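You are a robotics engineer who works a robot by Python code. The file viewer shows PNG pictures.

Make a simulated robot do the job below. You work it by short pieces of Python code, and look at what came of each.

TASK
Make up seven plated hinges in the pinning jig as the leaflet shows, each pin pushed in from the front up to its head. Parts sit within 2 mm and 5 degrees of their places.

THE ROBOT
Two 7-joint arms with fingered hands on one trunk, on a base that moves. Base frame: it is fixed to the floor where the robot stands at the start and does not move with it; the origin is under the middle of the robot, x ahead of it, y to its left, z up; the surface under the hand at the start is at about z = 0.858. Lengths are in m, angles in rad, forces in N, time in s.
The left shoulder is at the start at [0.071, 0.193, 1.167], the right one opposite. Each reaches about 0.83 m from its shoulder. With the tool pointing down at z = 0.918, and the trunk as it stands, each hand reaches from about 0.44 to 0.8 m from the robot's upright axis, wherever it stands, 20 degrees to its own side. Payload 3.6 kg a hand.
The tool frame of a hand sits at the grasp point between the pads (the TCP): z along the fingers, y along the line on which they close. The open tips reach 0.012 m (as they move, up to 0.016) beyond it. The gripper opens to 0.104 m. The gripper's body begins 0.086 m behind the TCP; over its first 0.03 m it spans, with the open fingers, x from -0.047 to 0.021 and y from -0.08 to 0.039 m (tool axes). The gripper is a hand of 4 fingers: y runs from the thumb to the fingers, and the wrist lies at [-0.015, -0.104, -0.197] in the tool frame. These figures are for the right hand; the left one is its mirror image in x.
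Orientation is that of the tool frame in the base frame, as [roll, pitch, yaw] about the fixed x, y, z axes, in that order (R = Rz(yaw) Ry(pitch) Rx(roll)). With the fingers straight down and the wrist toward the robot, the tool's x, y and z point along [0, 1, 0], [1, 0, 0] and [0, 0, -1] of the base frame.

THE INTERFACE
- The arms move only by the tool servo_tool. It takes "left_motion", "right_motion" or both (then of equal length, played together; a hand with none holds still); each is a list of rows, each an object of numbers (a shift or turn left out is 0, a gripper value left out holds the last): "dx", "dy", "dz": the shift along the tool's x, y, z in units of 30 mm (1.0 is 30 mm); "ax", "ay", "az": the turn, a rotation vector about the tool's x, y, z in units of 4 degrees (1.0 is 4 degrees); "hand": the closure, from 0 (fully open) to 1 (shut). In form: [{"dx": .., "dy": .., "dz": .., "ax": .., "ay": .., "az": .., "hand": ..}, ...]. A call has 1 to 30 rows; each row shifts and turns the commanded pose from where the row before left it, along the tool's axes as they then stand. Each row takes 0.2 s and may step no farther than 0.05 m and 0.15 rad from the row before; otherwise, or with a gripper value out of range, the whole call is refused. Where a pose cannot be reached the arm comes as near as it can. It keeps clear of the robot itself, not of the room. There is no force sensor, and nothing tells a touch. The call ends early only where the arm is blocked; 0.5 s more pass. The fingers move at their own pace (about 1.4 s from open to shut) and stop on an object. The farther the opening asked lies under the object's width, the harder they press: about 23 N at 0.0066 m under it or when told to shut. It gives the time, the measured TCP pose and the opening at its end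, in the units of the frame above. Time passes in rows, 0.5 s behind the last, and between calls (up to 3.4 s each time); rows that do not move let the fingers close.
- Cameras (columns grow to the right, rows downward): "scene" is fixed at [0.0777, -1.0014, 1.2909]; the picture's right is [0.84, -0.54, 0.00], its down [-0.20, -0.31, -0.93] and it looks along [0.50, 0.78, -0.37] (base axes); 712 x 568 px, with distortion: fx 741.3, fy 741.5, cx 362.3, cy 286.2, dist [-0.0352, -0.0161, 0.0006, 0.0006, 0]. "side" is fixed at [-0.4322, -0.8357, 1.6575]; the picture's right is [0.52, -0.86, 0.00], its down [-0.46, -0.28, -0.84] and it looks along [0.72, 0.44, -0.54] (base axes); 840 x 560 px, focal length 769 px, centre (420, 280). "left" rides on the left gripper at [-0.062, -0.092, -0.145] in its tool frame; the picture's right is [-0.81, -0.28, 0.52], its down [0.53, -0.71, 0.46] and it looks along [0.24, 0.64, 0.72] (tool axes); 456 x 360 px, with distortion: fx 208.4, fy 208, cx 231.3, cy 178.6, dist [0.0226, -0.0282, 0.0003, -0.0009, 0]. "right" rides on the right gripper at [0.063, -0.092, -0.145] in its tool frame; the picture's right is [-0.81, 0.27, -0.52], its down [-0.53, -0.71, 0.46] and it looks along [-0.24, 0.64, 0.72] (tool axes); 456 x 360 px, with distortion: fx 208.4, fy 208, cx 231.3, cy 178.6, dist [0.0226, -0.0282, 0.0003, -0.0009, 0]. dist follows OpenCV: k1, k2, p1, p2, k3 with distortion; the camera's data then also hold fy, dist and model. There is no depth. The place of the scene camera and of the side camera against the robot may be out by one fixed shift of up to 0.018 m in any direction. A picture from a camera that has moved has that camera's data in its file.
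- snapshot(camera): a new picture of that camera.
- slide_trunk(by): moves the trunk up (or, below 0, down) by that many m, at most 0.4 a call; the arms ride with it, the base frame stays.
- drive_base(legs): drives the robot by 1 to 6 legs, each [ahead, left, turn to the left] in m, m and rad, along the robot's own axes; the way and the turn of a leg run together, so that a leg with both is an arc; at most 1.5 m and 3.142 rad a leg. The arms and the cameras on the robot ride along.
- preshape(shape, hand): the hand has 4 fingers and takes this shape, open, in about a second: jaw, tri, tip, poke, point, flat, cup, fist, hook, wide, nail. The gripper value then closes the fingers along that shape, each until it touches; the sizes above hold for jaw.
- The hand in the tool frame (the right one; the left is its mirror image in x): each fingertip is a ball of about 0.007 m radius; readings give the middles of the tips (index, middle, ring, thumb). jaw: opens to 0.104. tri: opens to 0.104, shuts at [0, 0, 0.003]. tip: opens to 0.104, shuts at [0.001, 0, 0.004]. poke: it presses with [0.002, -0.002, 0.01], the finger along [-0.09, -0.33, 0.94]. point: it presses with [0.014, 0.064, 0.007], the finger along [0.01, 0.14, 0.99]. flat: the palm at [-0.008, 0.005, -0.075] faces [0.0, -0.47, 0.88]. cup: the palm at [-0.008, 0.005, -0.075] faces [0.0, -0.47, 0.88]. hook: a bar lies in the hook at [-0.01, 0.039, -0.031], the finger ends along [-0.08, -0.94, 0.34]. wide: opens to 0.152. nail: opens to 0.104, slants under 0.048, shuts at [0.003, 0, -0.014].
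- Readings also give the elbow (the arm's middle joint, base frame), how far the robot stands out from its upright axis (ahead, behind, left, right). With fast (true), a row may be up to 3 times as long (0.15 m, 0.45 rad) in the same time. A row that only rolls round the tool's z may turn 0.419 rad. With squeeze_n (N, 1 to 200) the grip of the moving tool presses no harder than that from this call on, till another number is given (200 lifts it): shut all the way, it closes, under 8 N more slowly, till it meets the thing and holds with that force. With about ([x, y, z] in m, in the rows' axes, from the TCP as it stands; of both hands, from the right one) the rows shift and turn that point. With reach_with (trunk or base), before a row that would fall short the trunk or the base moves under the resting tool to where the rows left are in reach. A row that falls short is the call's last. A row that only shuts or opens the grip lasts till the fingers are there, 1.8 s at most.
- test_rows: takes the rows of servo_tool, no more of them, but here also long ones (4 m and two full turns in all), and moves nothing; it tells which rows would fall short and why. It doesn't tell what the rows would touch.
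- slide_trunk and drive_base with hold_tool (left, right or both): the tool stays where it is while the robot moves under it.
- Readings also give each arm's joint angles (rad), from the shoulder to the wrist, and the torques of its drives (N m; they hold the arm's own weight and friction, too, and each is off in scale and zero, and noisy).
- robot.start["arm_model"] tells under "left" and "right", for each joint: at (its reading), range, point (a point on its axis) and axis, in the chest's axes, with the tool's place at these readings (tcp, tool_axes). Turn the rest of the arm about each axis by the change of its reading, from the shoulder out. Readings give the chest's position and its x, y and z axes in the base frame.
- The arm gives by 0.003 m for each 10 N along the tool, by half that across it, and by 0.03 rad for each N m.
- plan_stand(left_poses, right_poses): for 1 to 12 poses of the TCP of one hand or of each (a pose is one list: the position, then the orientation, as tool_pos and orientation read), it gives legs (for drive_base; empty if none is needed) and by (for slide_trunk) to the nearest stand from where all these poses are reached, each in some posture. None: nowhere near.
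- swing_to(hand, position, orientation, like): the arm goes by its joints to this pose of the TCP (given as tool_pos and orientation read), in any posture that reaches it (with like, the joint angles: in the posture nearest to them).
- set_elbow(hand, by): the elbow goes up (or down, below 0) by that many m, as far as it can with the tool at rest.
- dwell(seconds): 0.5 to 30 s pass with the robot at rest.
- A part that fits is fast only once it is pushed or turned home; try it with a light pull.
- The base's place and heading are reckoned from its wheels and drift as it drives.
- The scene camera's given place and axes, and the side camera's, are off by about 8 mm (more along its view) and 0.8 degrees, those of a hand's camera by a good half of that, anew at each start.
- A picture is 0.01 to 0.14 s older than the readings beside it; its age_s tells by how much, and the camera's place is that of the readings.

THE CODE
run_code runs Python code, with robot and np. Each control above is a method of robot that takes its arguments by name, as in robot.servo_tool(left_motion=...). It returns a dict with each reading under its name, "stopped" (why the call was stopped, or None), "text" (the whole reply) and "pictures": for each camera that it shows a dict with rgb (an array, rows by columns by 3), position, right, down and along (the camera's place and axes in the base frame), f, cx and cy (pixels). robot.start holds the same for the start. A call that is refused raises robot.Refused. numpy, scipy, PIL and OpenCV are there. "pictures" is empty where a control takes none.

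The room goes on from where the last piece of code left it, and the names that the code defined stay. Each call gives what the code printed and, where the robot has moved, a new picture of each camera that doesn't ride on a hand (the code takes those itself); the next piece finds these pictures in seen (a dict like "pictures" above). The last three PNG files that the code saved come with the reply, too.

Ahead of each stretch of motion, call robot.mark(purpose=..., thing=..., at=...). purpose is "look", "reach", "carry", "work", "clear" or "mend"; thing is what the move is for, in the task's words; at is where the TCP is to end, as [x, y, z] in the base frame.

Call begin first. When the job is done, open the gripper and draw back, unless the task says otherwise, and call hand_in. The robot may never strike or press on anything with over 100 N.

Request:
begin()

```text
The code runs in /workdir/runs/start0.
time_s: 0.0
left_tool_pos: [0.4813, -0.0578, 1.1803]
left_orientation: [-3.14, 0.001, 1.571]
left_grip_width: 0.1036
left_shape: jaw
left_fingertips: [[-0.0057, 0.0581, 0.0034], [0.0107, 0.0593, 0.004], [0.0278, 0.0603, 0.0], [-0.0006, -0.0596, 0.0019]]
left_joint angles: [2.251, 0.143, -1.08, 1.703, 1.133, -2.005, 1.346]
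left_joint torques: [15.55, 0.85, 6.91, -0.28, -0.62, 0.22, 0.07]
left_elbow: [0.376, 0.2129, 1.2375]
right_tool_pos: [0.3437, -0.3832, 1.0857]
right_orientation: [3.14, -0.002, 1.574]
right_grip_width: 0.1036
right_shape: jaw
right_fingertips: [[0.0061, 0.0575, 0.003], [-0.0105, 0.0595, 0.0046], [-0.0276, 0.0591, 0.0005], [-0.0001, -0.0584, 0.0017]]
right_joint angles: [1.162, 2.368, -0.656, 2.33, 1.972, -0.661, 0.267]
right_joint torques: [1.88, 7.08, 7.01, -3.44, -0.05, 0.73, -0.13]
right_elbow: [-0.0418, -0.4209, 1.3477]
trunk travel left (down, up): [-0.4, 0.136]
robot x, y, heading: [0.0008, -0.0001, 0.002]
stands out: [0.557, 0.26, 0.275, 0.498]
chest position: [0.053, -0.0003, 1.1766]
chest axes: [[0.8808, 0.0, -0.4734], [0.0, 1.0, 0.0], [0.4734, 0.0, 0.8808]]
at 0 s; pictures: scene, side
```

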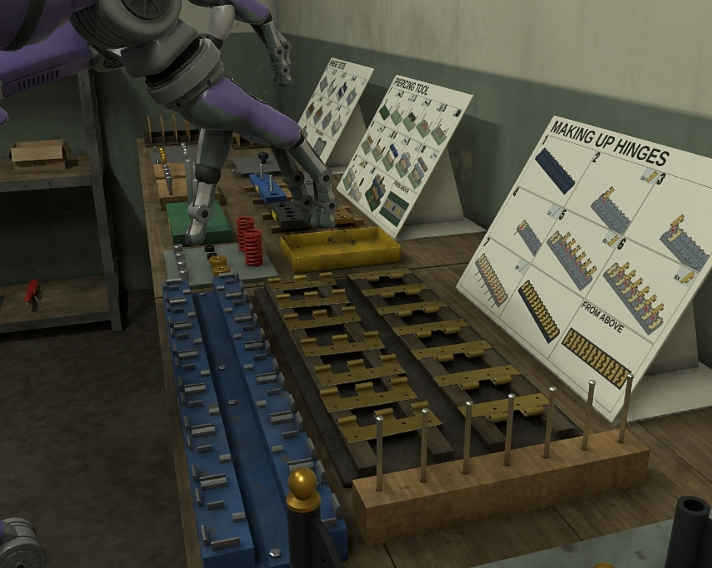

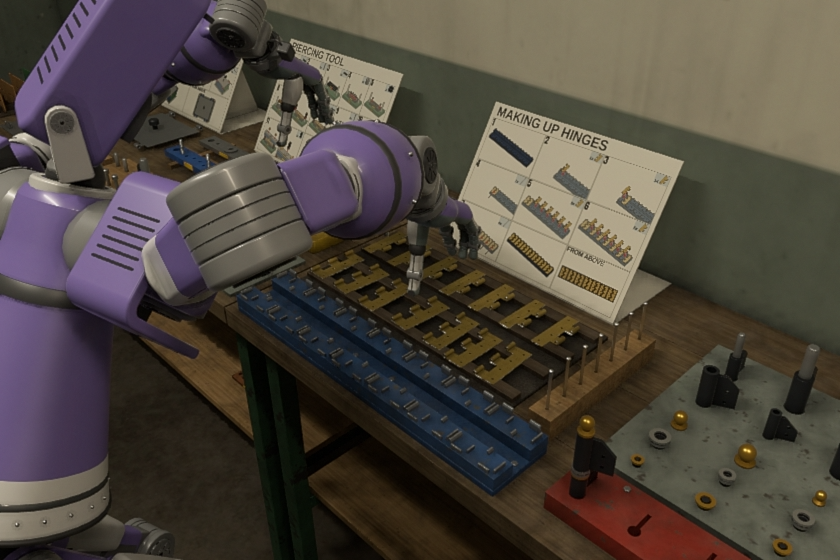

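```python
from PIL import Image
import cv2, os, json
print(os.getcwd())
print(robot.start.keys())
P={}
for c in ['scene','side','left','right']:
    r=robot.snapshot(camera=c)
    p=r['pictures'][c]
    P[c]=p
    print(c,{k:v for k,v in p.items() if k!='rgb'})
    Image.fromarray(p['rgb']).save(f's0_{c}.png')
def up(img,box,s,name):
    im=Image.fromarray(img).crop(box)
    im=im.resize((int(im.width*s),int(im.height*s)),Image.LANCZOS)
    im.save(name)
up(P['scene']['rgb'],(450,100,712,430),4,'leaf.png')
up(P['left']['rgb'],(0,0,456,360),2.5,'l.png')
up(P['right']['rgb'],(0,0,456,360),2.5,'r.png')
print(robot.start['arm_model'])
```

```text
/workdir/runs/start0
dict_keys(['stopped', 'text', 'time_s', 'left_tool_pos', 'left_orientation', 'left_grip_width', 'left_shape', 'left_fingertips', 'left_joint angles', 'left_joint torques', 'left_elbow', 'right_tool_pos', 'right_orientation', 'right_grip_width', 'right_shape', 'right_fingertips', 'right_joint angles', 'right_joint torques', 'right_elbow', 'trunk travel left (down, up)', 'robot x, y, heading', 'stands out', 'chest position', 'chest axes', 'pictures', 'arm_model'])
scene {'position': array([ 0.0777, -1.0014,  1.2909]), 'right': array([ 0.8439, -0.5365,  0.    ]), 'down': array([-0.2001, -0.3148, -0.9278]), 'along': array([ 0.4977,  0.783 , -0.373 ]), 'f': 741.3, 'cx': 362.3, 'cy': 286.2, 'fy': 741.5, 'dist': array([-0.0352, -0.0161,  0.0006,  0.0006,  0.    ]), 'model': 'radial', 'age_s': 0.031}
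side {'position': array([-0.4322, -0.8357,  1.6575]), 'right': array([ 0.5165, -0.8563,  0.    ]), 'down': array([-0.4584, -0.2765, -0.8446]), 'along': array([ 0.7232,  0.4363, -0.5354]), 'f': 769.3, 'cx': 420.0, 'cy': 280.0, 'age_s': 0.019}
left {'position': array([ 0.3899, -0.119 ,  1.3247]), 'right': array([-0.2766, -0.8097, -0.5176]), 'down': array([-0.7129,  0.534 , -0.4545]), 'along': array([ 0.6444,  0.2433, -0.725 ]), 'f': 208.4, 'cx': 231.3, 'cy': 178.6, 'fy': 208.0, 'dist': array([ 0.0226, -0.0282,  0.0003, -0.0009,  0.    ]), 'model': 'radial', 'age_s': 0.036}
right {'position': array([ 0.2518, -0.3217,  1.2309]), 'right': array([ 0.2759, -0.8099,  0.5178]), 'down': array([-0.7124, -0.5339, -0.4556]), 'along': array([ 0.6453, -0.2431, -0.7242]), 'f': 208.4, 'cx': 231.3, 'cy': 178.6, 'fy': 208.0, 'dist': array([ 0.0226, -0.0282,  0.0003, -0.0009,  0.    ]), 'model': 'radial', 'age_s': 0.045}
{'left': {'at': [2.25113, 0.14382, -1.08106, 1.70327, 1.13185, -2.00486, 1.34652], 'range': [[-1.15192, 2.96706], [-0.40143, 2.56563], [-2.56563, 2.56563], [0.03491, 2.51327], [-2.86234, 2.86234], [-2.00713, 2.00713], [-3.00197, 3.00197]], 'point': [[0.02, 0.1246, 0.0], [0.02, 0.1926, 0.0], [0.092, 0.206, 0.0583], [0.2543, 0.2118, 0.2072], [0.2483, 0.1311, 0.26], [0.1901, -0.0421, 0.3304], [0.24, -0.0421, 0.3073]], 'axis': [[0.0, -1.0, 0.0], [-0.6291, 0.0, 0.7773], [-0.7693, -0.1433, -0.6226], [0.6076, -0.4655, -0.6436], [0.2975, 0.8846, -0.3591], [-0.4084, -0.222, -0.8854], [-0.908, 0.0, 0.4189]], 'slides': [False, False, False, False, False, False, False], 'tcp': [0.3754, -0.0571, 0.206], 'tool_axes': [[0.0002, 1.0, 0.0004], [0.881, -0.0003, 0.4731], [0.4731, 0.0002, -0.881]]}, 'right': {'at': [1.16204, 2.36911, -0.65555, 2.33019, 1.9717, -0.66218, 0.26773], 'range': [[-1.15192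, 2.96706], [-0.40143, 2.56563], [-2.56563, 2.56563], [0.03491, 2.51327], [-2.86234, 2.86234], [-2.00713, 2.00713], [-3.00197, 3.00197]], 'point': [[0.02, -0.1246, 0.0], [0.02, -0.1926, 0.0], [-0.0415, -0.2579, 0.0266], [-0.1645, -0.4231, 0.1051], [-0.0754, -0.4315, 0.1416], [0.1134, -0.3994, 0.1825], [0.1634, -0.3993, 0.1595]], 'axis': [[0.0, -1.0, 0.0], [-0.3975, 0.0, -0.9176], [-0.6572, -0.6979, 0.2847], [-0.2653, 0.5677, 0.7793], [0.9641, 0.1638, 0.2089], [0.1119, -0.9643, 0.2399], [0.9083, 0.0014, -0.4182]], 'slides': [False, False, False, False, False, False, False], 'tcp': [0.2989, -0.3841, 0.0583], 'tool_axes': [[-0.0013, 1.0, 0.0004], [0.8807, 0.001, 0.4738], [0.4738, 0.0009, -0.8807]]}}
at 0 s; pictures: leaf.png, l.png, r.png
```

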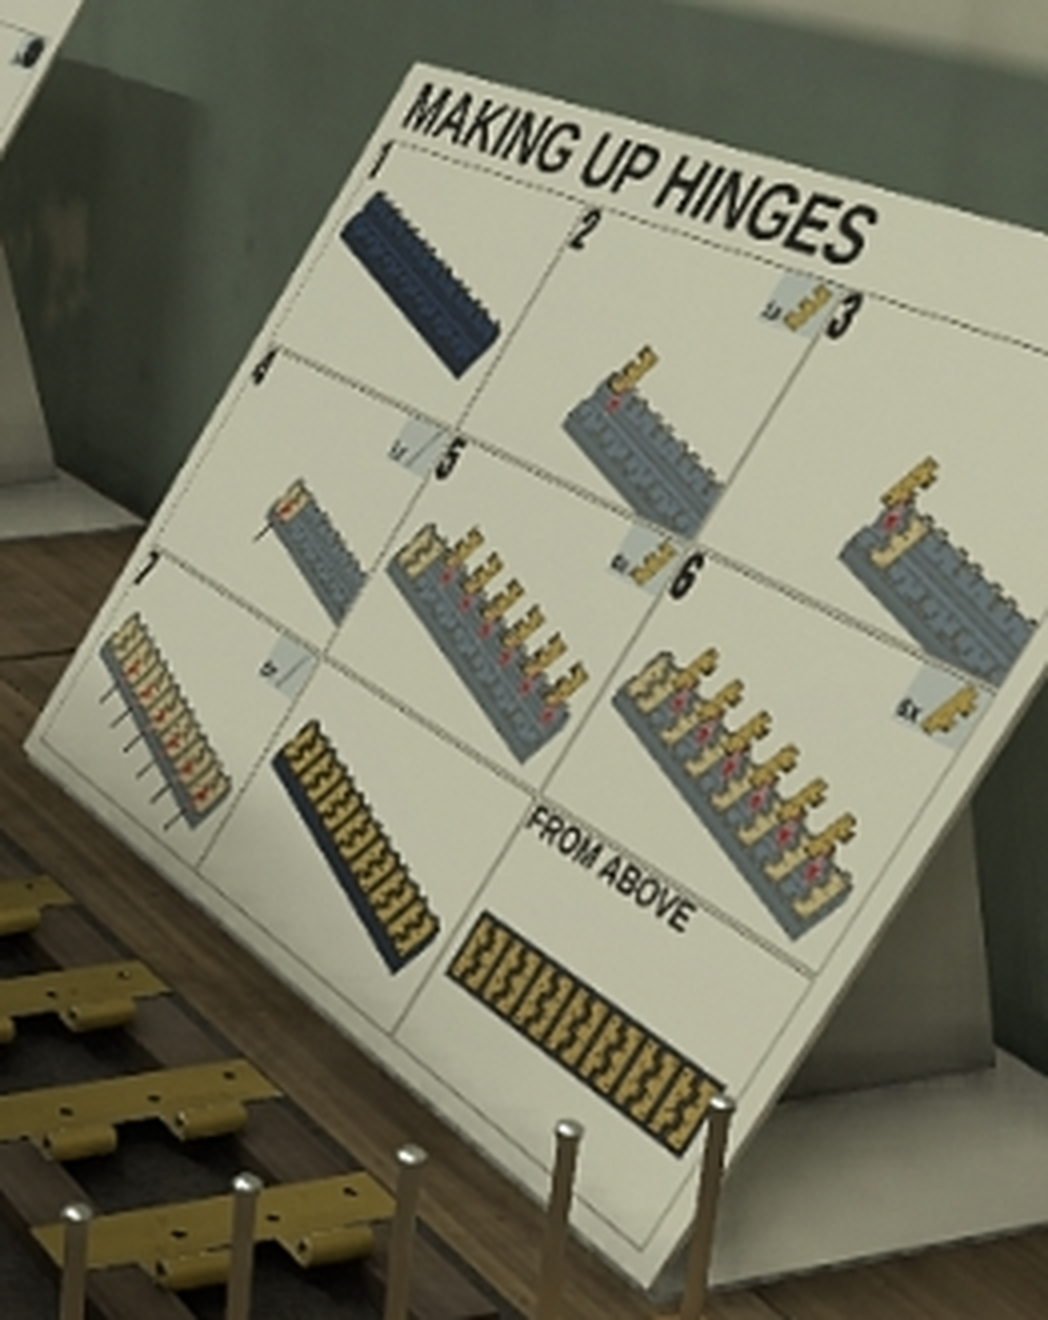

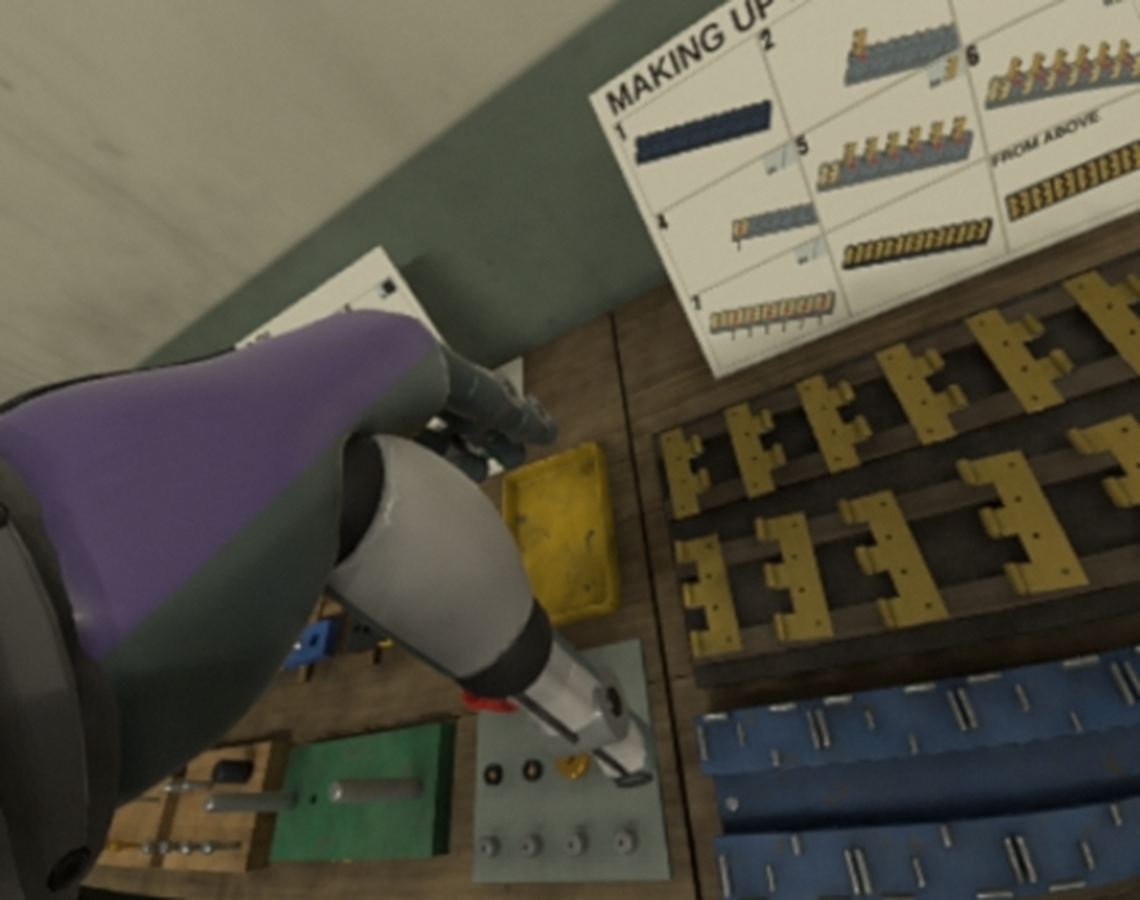

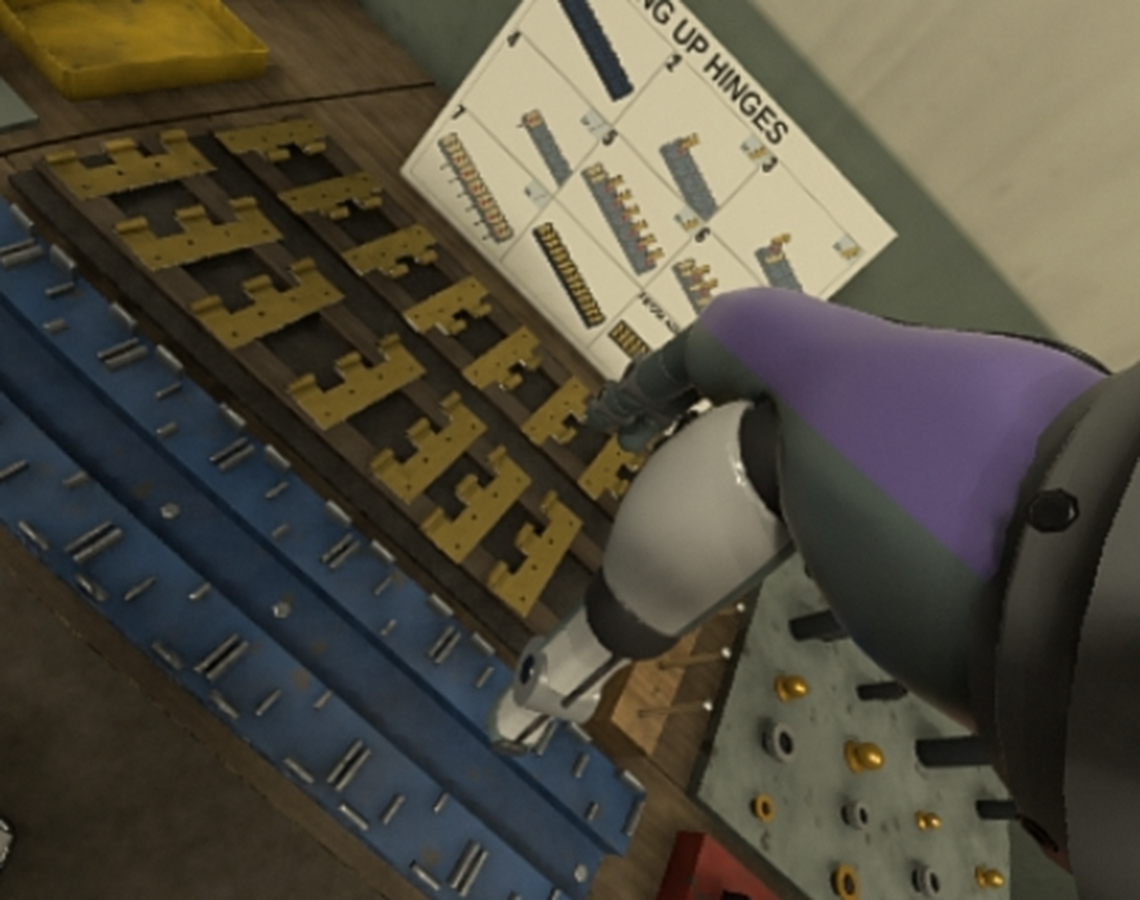

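```python
def snap(c,n=1):
    acc=None
    for i in range(n):
        p=robot.snapshot(camera=c)['pictures'][c]
        a=p['rgb'].astype(np.float32)
        acc=a if acc is None else acc+a
    q=dict(p); q['rgb']=np.clip(acc/n+0.5,0,255).astype(np.uint8); q['flt']=acc/n
    return q
for c in ['scene','side','left','right']:
    P[c]=snap(c,8)
    Image.fromarray(P[c]['rgb']).save(f's0_{c}.png')
def up(img,box,s,name,gain=1.0,gamma=1.0):
    a=np.clip(255*(np.clip(img.astype(np.float32)*gain/255,0,1))**gamma,0,255).astype(np.uint8)
    im=Image.fromarray(a).crop(box)
    im=im.resize((int(im.width*s),int(im.height*s)),Image.BICUBIC)
    im.save(name)
up(P['scene']['rgb'],(150,250,450,568),4,'a.png',1.4)
up(P['scene']['rgb'],(330,250,670,560),4,'b.png',1.4)
up(P['side']['rgb'],(220,210,680,500),3,'c.png',1.4)
print(robot.snapshot(camera='side')['time_s'] if 'time_s' in robot.snapshot(camera='side') else robot.snapshot(camera='side').keys())
```

```text
dict_keys(['stopped', 'text', 'taken', 'pictures'])
at 0 s; pictures: a.png, b.png, c.png
```

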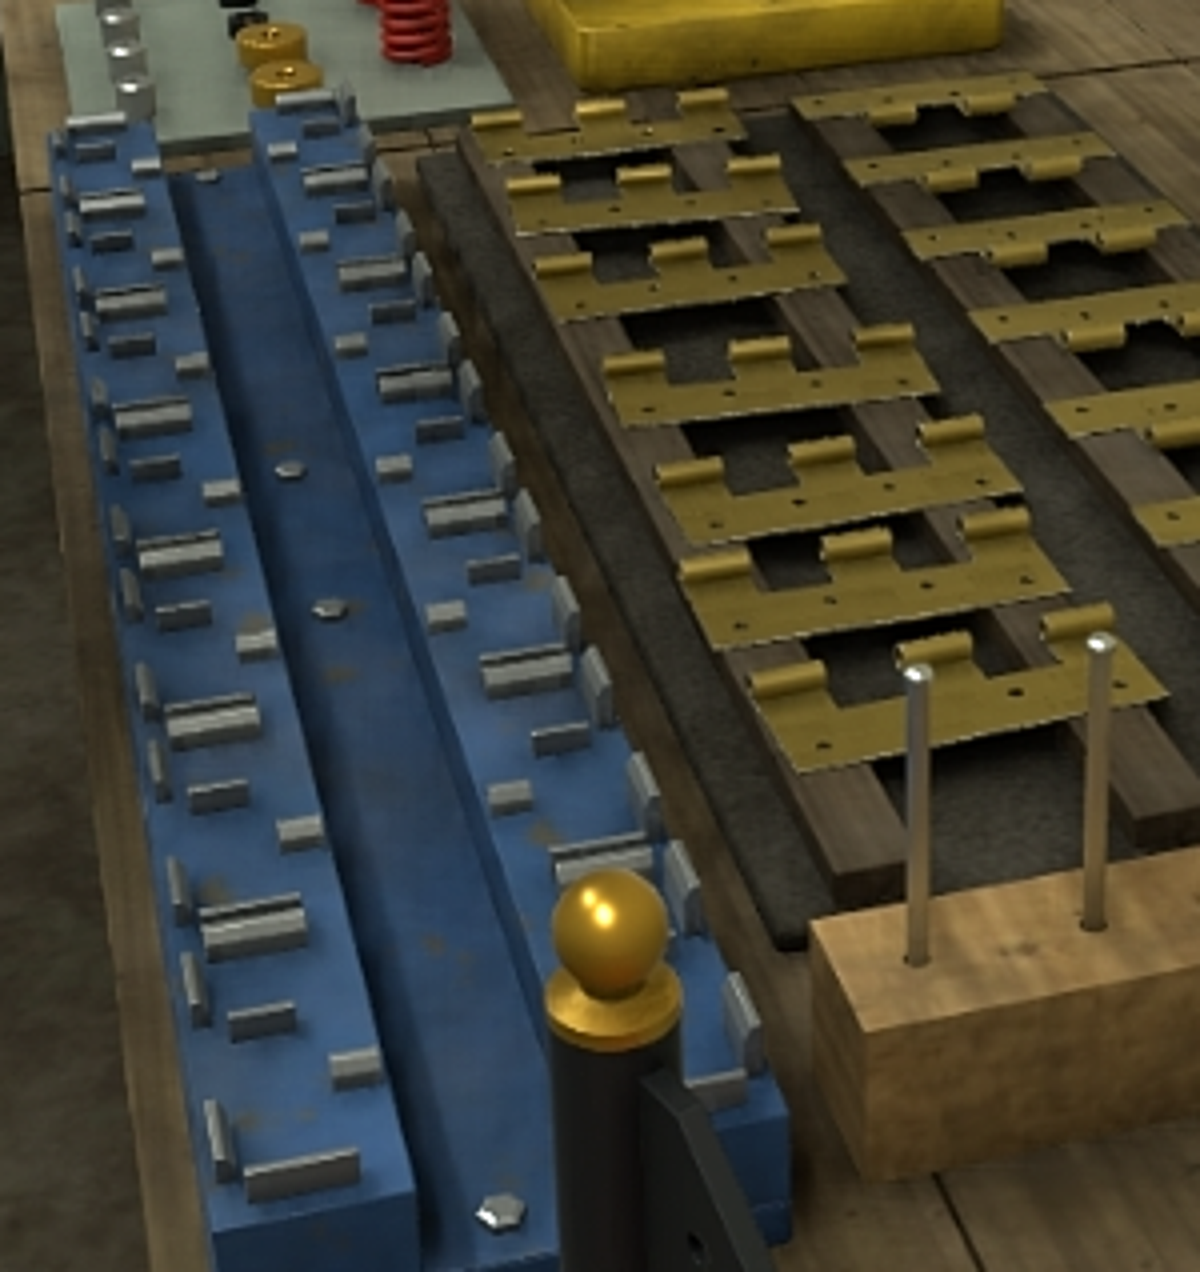

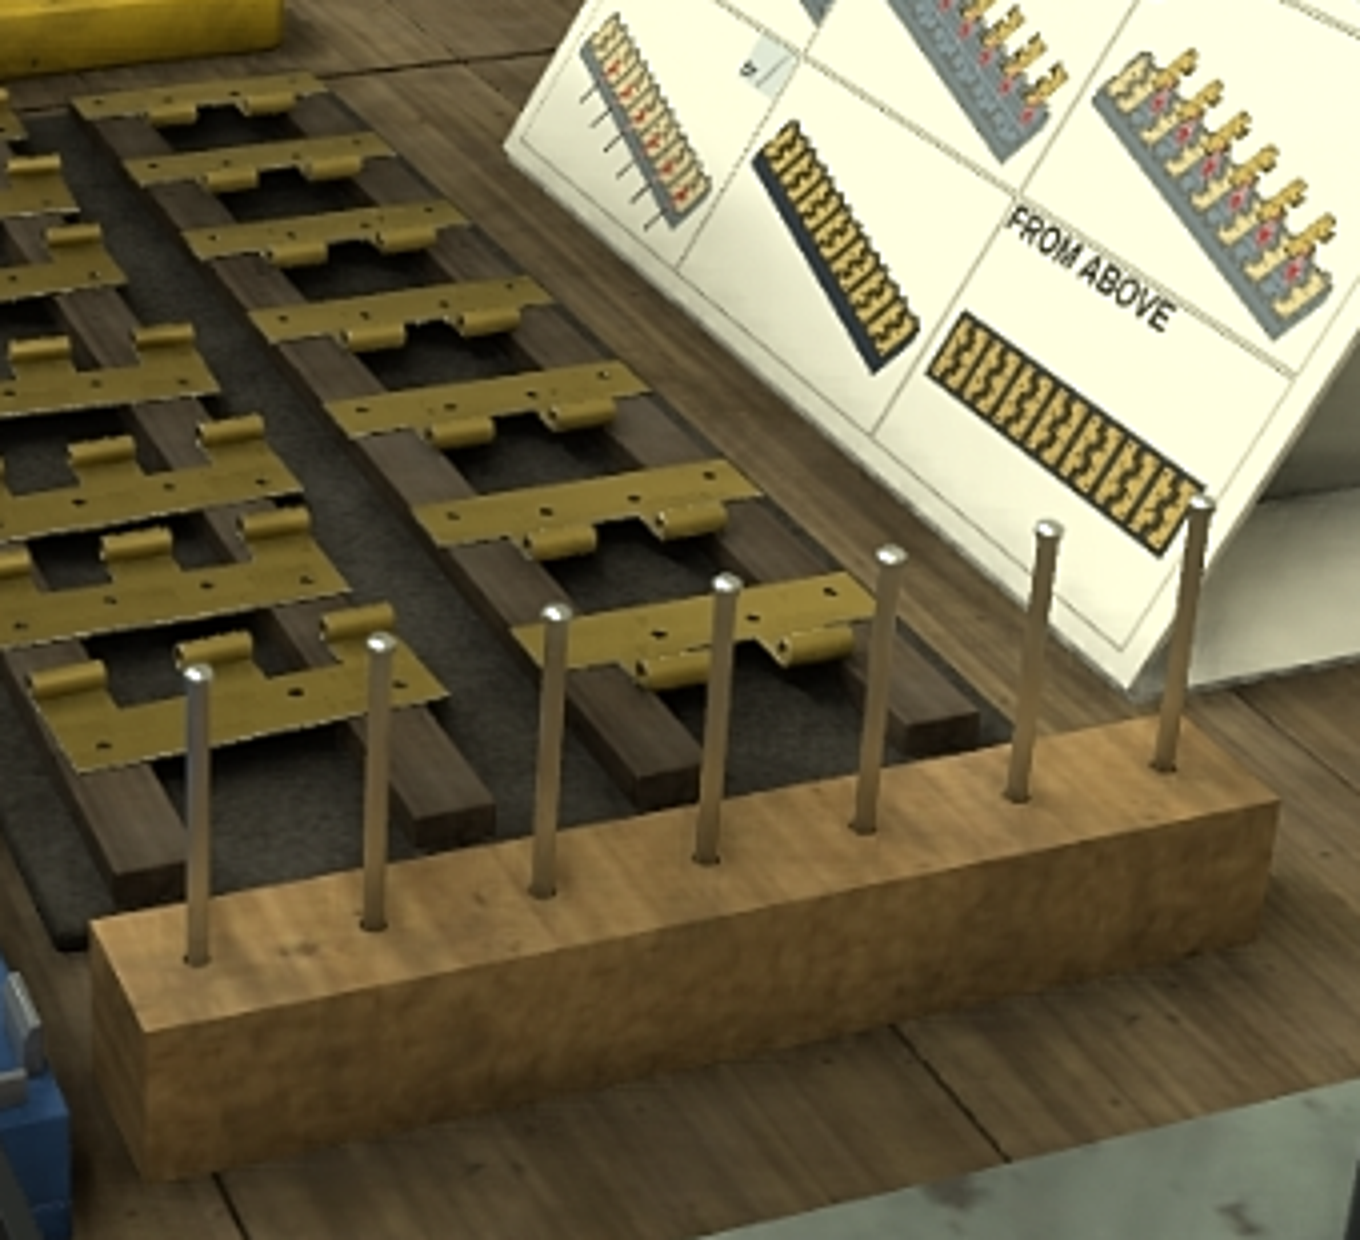

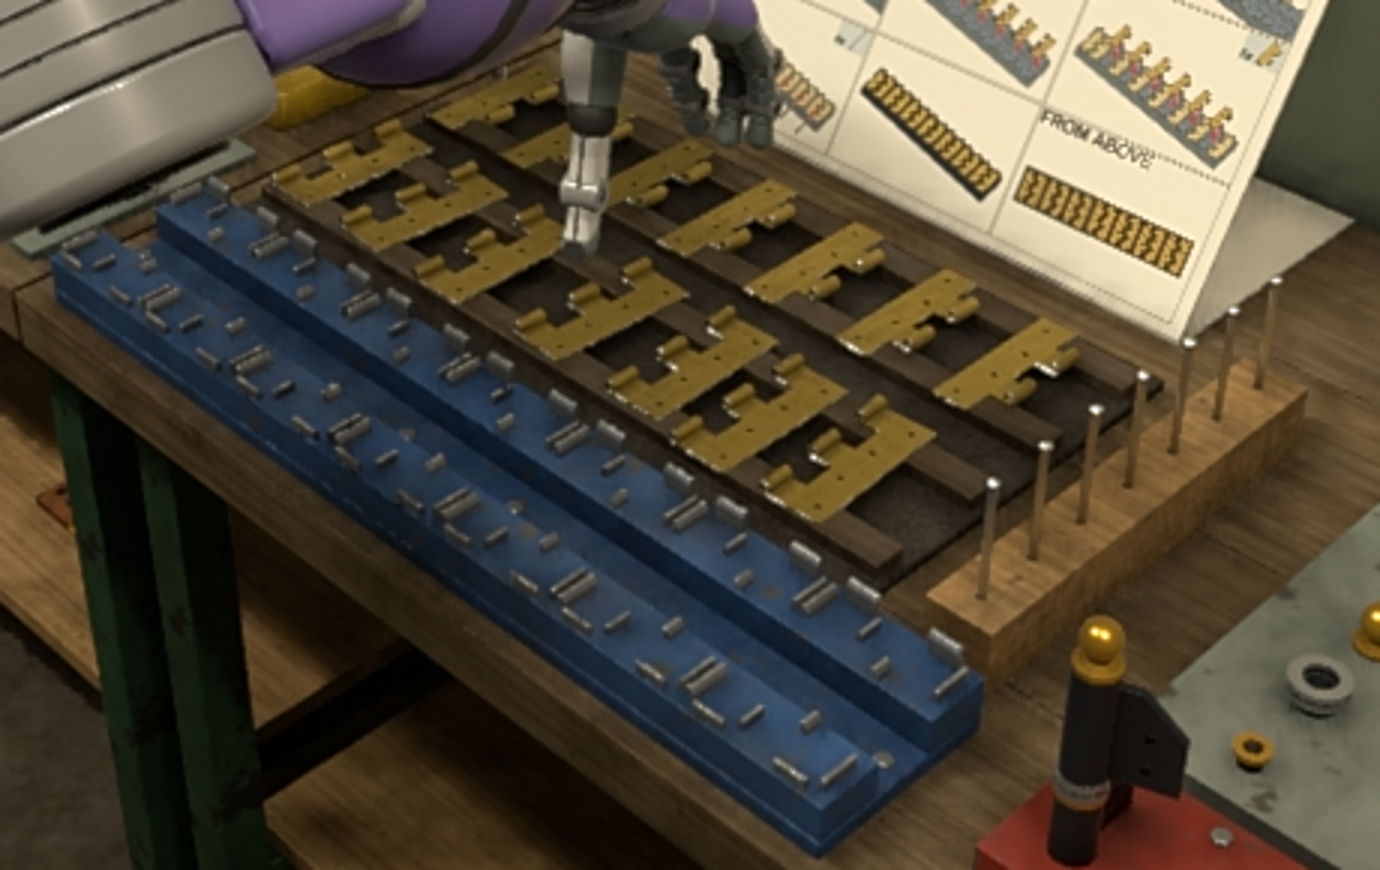

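```python
def rect_quad(img,quad,W,H):
    M=cv2.getPerspectiveTransform(np.float32(quad),np.float32([[0,0],[W,0],[W,H],[0,H]]))
    return cv2.warpPerspective(img,M,(W,H),flags=cv2.INTER_CUBIC)
a=rect_quad(P['side']['rgb'],[[497,101],[684,160],[614,323],[443,226]],1400,1050)
Image.fromarray(a).save('a.png')
a=rect_quad(P['scene']['rgb'],[[553,115],[755,170],[612,423],[456,287]],1400,1050)
Image.fromarray(a).save('b.png')
up(P['side']['rgb'],(450,95,690,330),5,'c.png',1.1)
```

```text
at 0 s; pictures: a.png, b.png, c.png
```

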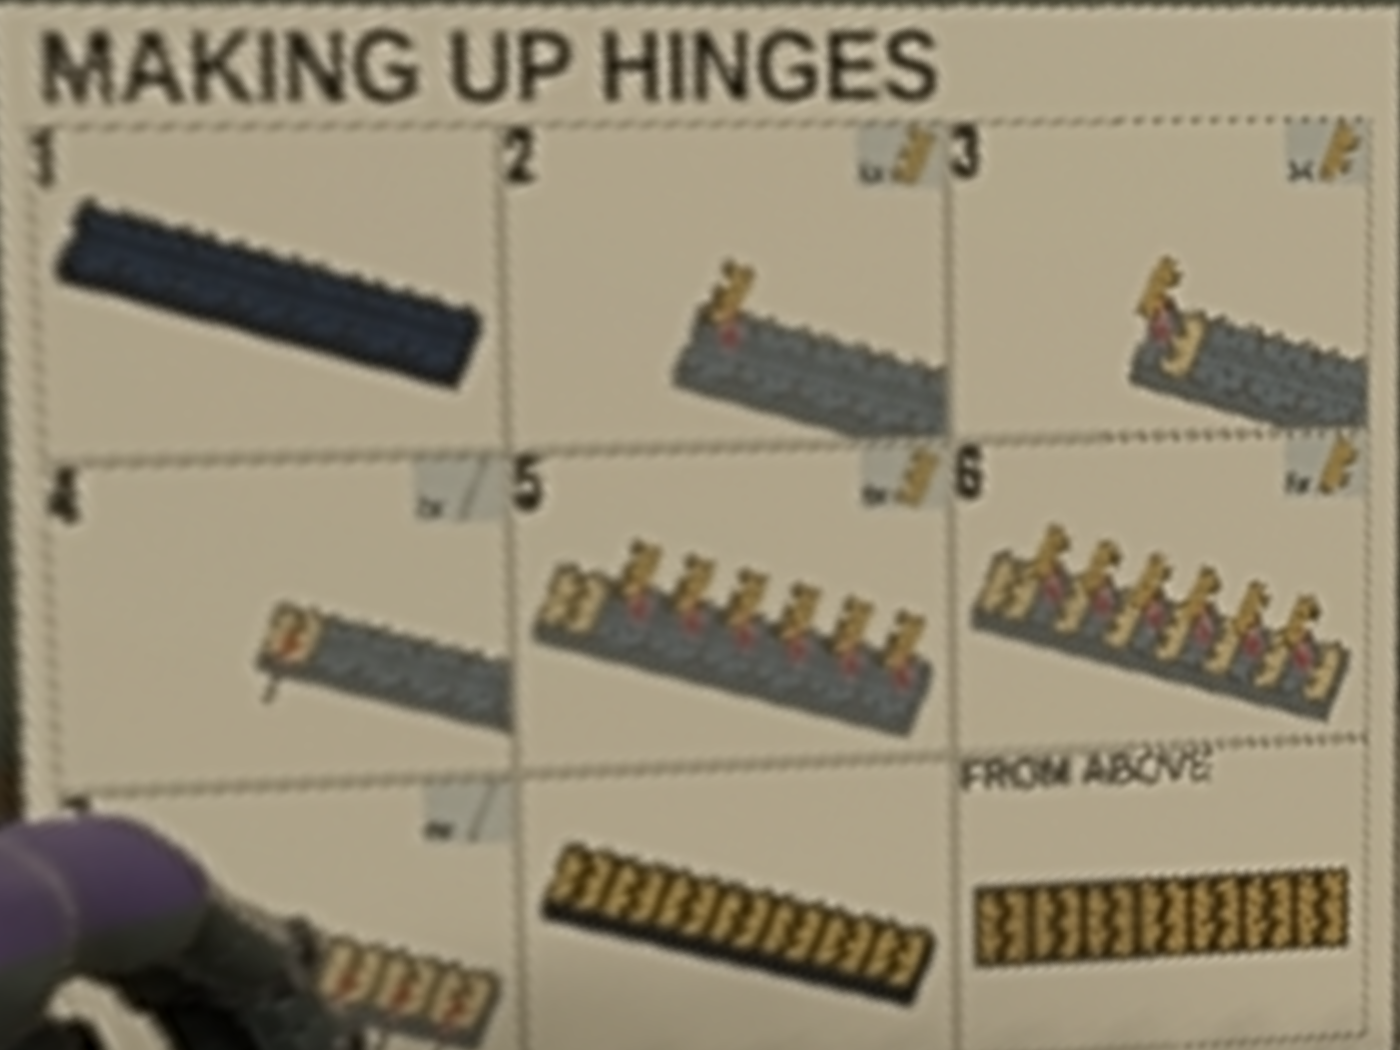

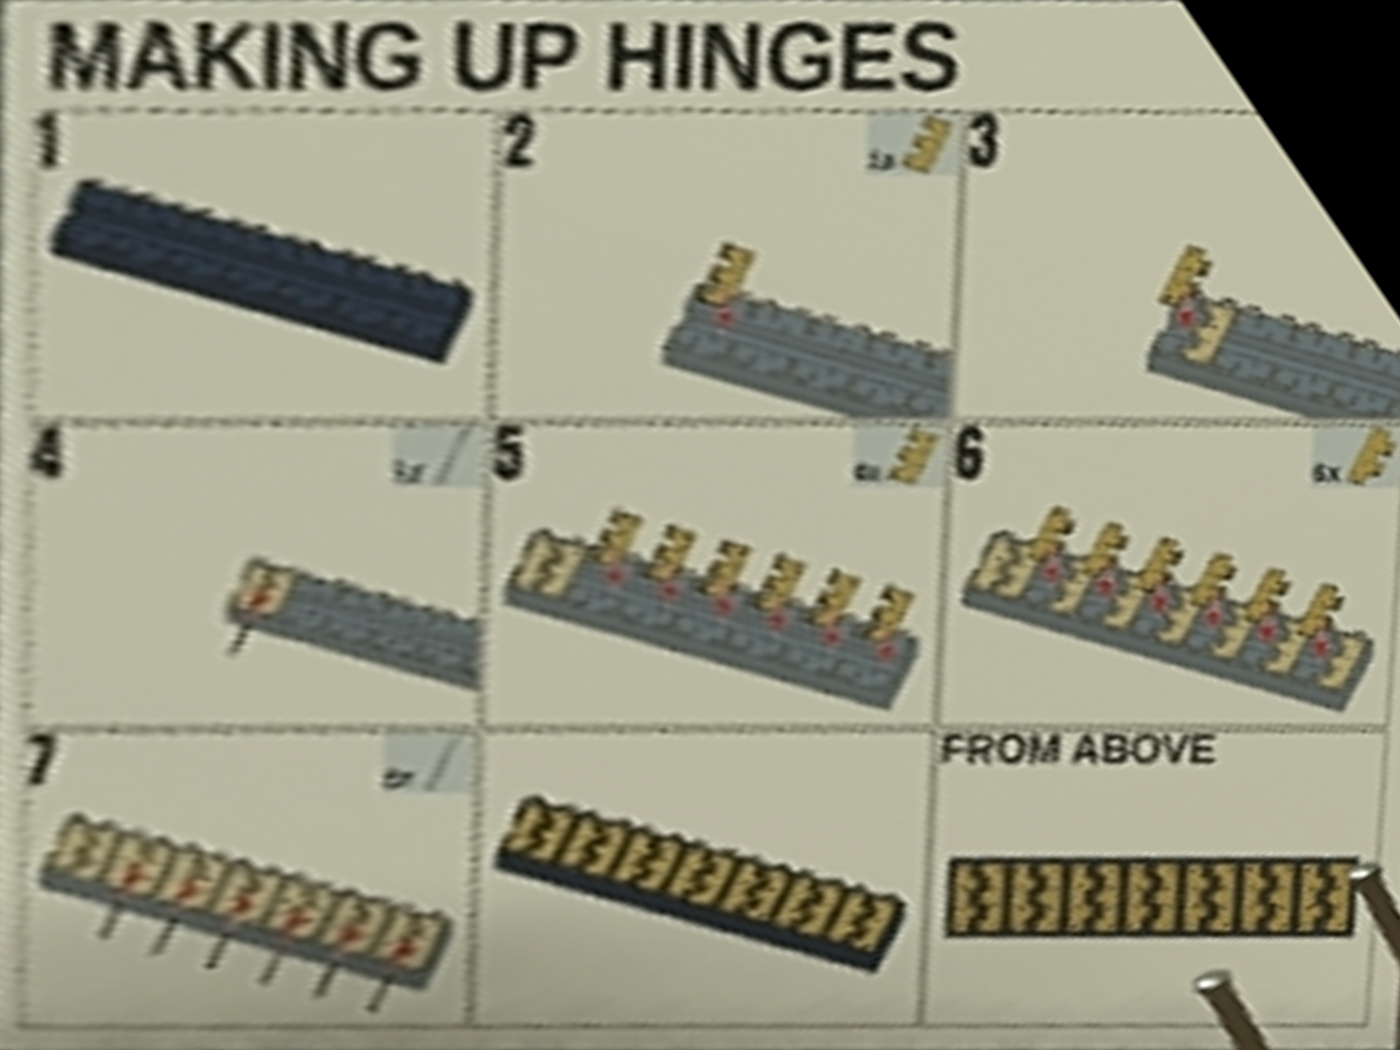

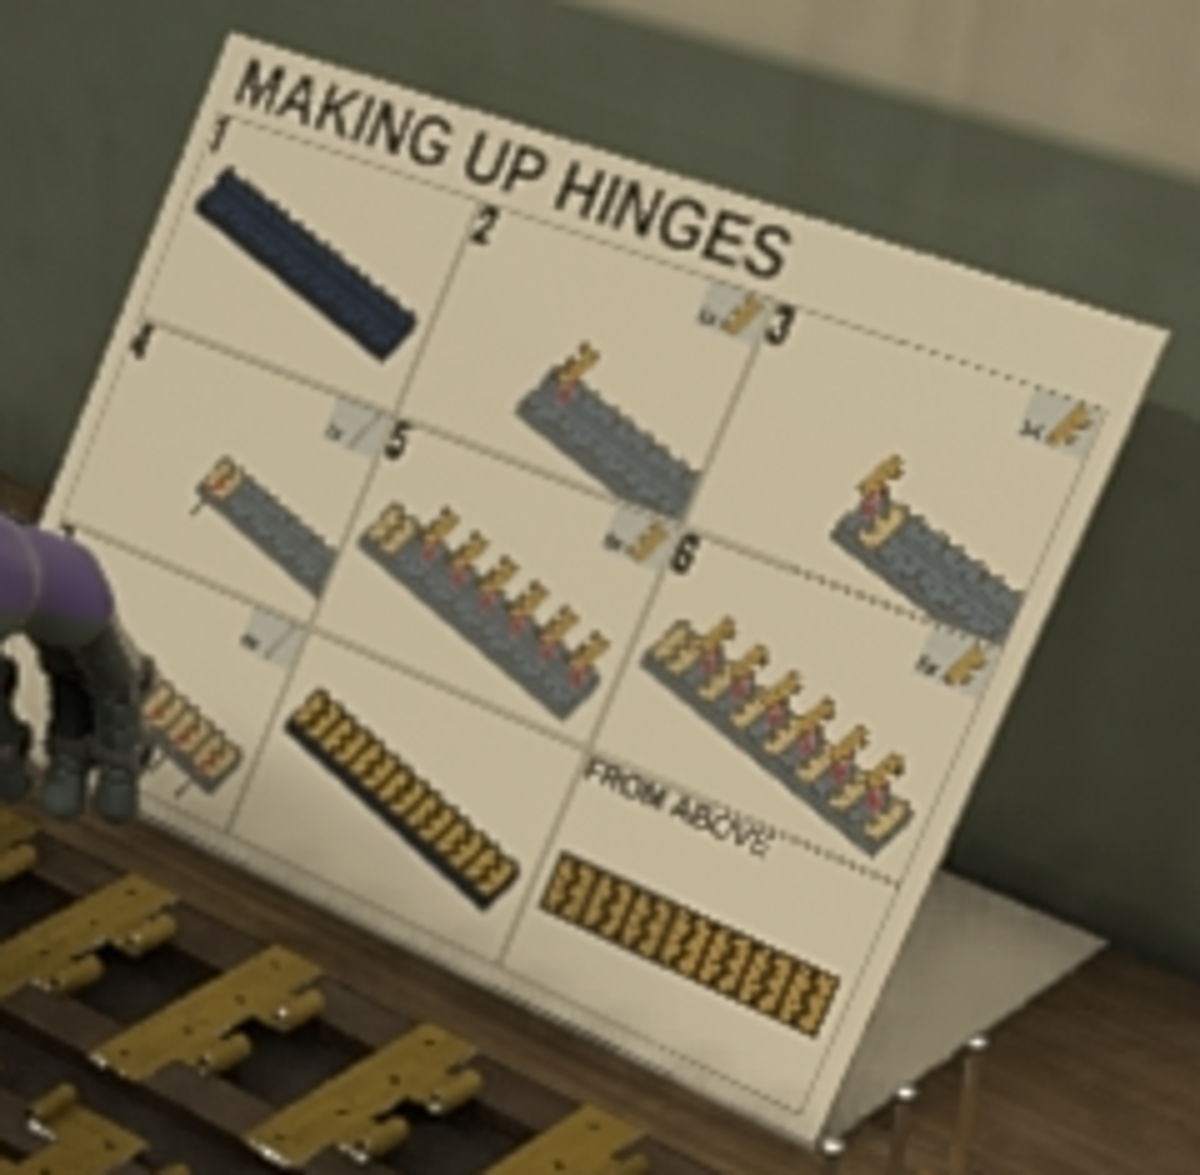

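```python
from scipy.spatial.transform import Rotation as Rot
from scipy.optimize import least_squares
class Cam:
    def __init__(s,p):
        s.C=np.array(p['position'],float)
        R=np.array([p['right'],p['down'],p['along']],float)
        U,_,Vt=np.linalg.svd(R); s.R=U@Vt   # world->cam
        s.fx=p['f']; s.fy=p.get('fy',p['f']); s.cx=p['cx']; s.cy=p['cy']
        s.d=np.array(p.get('dist',np.zeros(5)),float)
    def copy(s):
        import copy; return copy.deepcopy(s)
    def proj(s,X):
        X=np.asarray(X,float); q=(X-s.C)@s.R.T
        x=q[...,0]/q[...,2]; y=q[...,1]/q[...,2]
        k1,k2,p1,p2,k3=s.d; r2=x*x+y*y
        f=1+k1*r2+k2*r2*r2+k3*r2**3
        xd=x*f+2*p1*x*y+p2*(r2+2*x*x); yd=y*f+p1*(r2+2*y*y)+2*p2*x*y
        return np.stack([s.fx*xd+s.cx,s.fy*yd+s.cy],-1)
    def ray(s,uv):
        uv=np.asarray(uv,float); xd=(uv[...,0]-s.cx)/s.fx; yd=(uv[...,1]-s.cy)/s.fy
        x=xd.copy(); y=yd.copy(); k1,k2,p1,p2,k3=s.d
        for i in range(25):
            r2=x*x+y*y; f=1+k1*r2+k2*r2*r2+k3*r2**3
            x=(xd-2*p1*x*y-p2*(r2+2*x*x))/f; y=(yd-p1*(r2+2*y*y)-2*p2*x*y)/f
        d=np.stack([x,y,np.ones_like(x)],-1)@s.R
        return d/np.linalg.norm(d,axis=-1,keepdims=True)
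    def onz(s,uv,z):
        d=s.ray(uv); t=(z-s.C[2])/d[...,2]
        return s.C+d*t[...,None]
def tri(cams,uvs):
    A=np.zeros((3,3)); b=np.zeros(3)
    for c,uv in zip(cams,uvs):
        d=c.ray(uv); M=np.eye(3)-np.outer(d,d); A+=M; b+=M@c.C
    X=np.linalg.solve(A,b)
    return X,[np.round(c.proj(X)-uv,1) for c,uv in zip(cams,uvs)]
C0={k:Cam(P[k]) for k in P}
def ortho(img,cam,z,xr,yr,res,gain=1.0):
    # image: up=+x, left=+y
    xs=np.arange(xr[1],xr[0],-res); ys=np.arange(yr[1],yr[0],-res)
    X,Y=np.meshgrid(xs,ys,indexing='ij')
    uv=cam.proj(np.stack([X,Y,np.full_like(X,z)],-1)).astype(np.float32)
    o=cv2.remap(img.astype(np.float32),uv[...,0],uv[...,1],cv2.INTER_CUBIC)
    return np.clip(o*gain,0,255).astype(np.uint8)
# pin head 1, 7 ; bolt
sc=C0['scene']; sd=C0['side']
f1=lambda x,y:np.array([330+x/4-0.5,250+y/4-0.5]); f2=lambda x,y:np.array([220+x/3-0.5,210+y/3-0.5]); f3=lambda x,y:np.array([150+x/4-0.5,250+y/4-0.5])
print(tri([sc,sd],[f1(198,674),f2(992,484)]))
print(tri([sc,sd],[f1(1201,503),f2(1276,283)]))
print(tri([sc,sd],[f1(197,962),f2(983,598)]))
print(tri([sc,sd],[f1(1164,768),f2(1259,387)]))
print('bolt',tri([sc,sd],[f3(500,1212),f2(883,760)]))
print('bolt',tri([sc,sd],[f3(207,176),f2(145,254)]))
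print('jig corner',tri([sc,sd],[f3(214,1232),f2(820,812)]))
print('jig corner',tri([sc,sd],[f3(50,136),f2(52,256)]))
print('leaf corner',tri([sc,sd],[f1(80,771),f2(818,522)]))
print('leaf corner',tri([sc,sd],[f1(449,695),f2(935,435)]))
print('block',tri([sc,sd],[f1(147,1031),f2(990,637)]))
print('block',tri([sc,sd],[f1(1279,800),f2(1306,392)]))
print('block',tri([sc,sd],[f1(1272,940),f2(1301,438)]))
```

```text
(array([ 0.38017142, -0.5577501 ,  0.96475923]), [array([ 3.9, -9.3]), array([-0.8,  5.9])])
(array([ 0.62809086, -0.61575156,  0.95677521]), [array([ 3.8, -6.3]), array([-1.5,  4.1])])
(array([ 0.37799182, -0.56146242,  0.89618086]), [array([  3.7, -10.3]), array([-0.2,  6.5])])
(array([ 0.62621046, -0.61822539,  0.88700022]), [array([ 4. , -8.1]), array([-1.3,  5.2])])
bolt (array([ 0.2779239 , -0.55828388,  0.87324077]), [array([  3.7, -11.5]), array([0.5, 7. ])])
bolt (array([0.43859702, 0.02185418, 0.8625151 ]), [array([ 2.6, -5.3]), array([-0.9,  4.7])])
jig corner (array([ 0.21934435, -0.55451131,  0.8922401 ]), [array([  3.8, -11.2]), array([0.6, 6.7])])
jig corner (array([0.38704622, 0.04798917, 0.88131743]), [array([ 2.6, -5.3]), array([-0.9,  4.8])])
leaf corner (array([ 0.41317081, -0.45594218,  0.87259988]), [array([ 3.4, -8.7]), array([-0.5,  6. ])])
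leaf corner (array([ 0.51618931, -0.47547757,  0.86957846]), [array([ 3.3, -7.6]), array([-0.8,  5.2])])
block (array([ 0.35629061, -0.5746554 ,  0.89528172]), [array([  3.4, -10. ]), array([-0.1,  6.2])])
block (array([ 0.64153489, -0.64053108,  0.88361166]), [array([ 3.7, -7.3]), array([-1.2,  4.6])])
block (array([ 0.64617495, -0.64261243,  0.84538956]), [array([  4.3, -10.1]), array([-1.2,  6.3])])
at 0 s; pictures: none, as the robot has not moved
```

```python
import time
print(os.cpu_count())
up(P['right']['rgb'],(0,30,260,260),5.5,'a.png',1.6)
up(P['right']['rgb'],(0,170,310,360),5,'b.png',1.6)
up(P['left']['rgb'],(240,90,456,360),5,'c.png',1.6)
r1=robot.snapshot(camera='right'); print(r1['text'], r1['taken'])
a=robot.snapshot(camera='right')['pictures']['right']['rgb'].astype(float); b=robot.snapshot(camera='right')['pictures']['right']['rgb'].astype(float)
print(np.std(a-b))
```

```text
2
taken 
3.623977998787551
at 0 s; pictures: a.png, b.png, c.png
```

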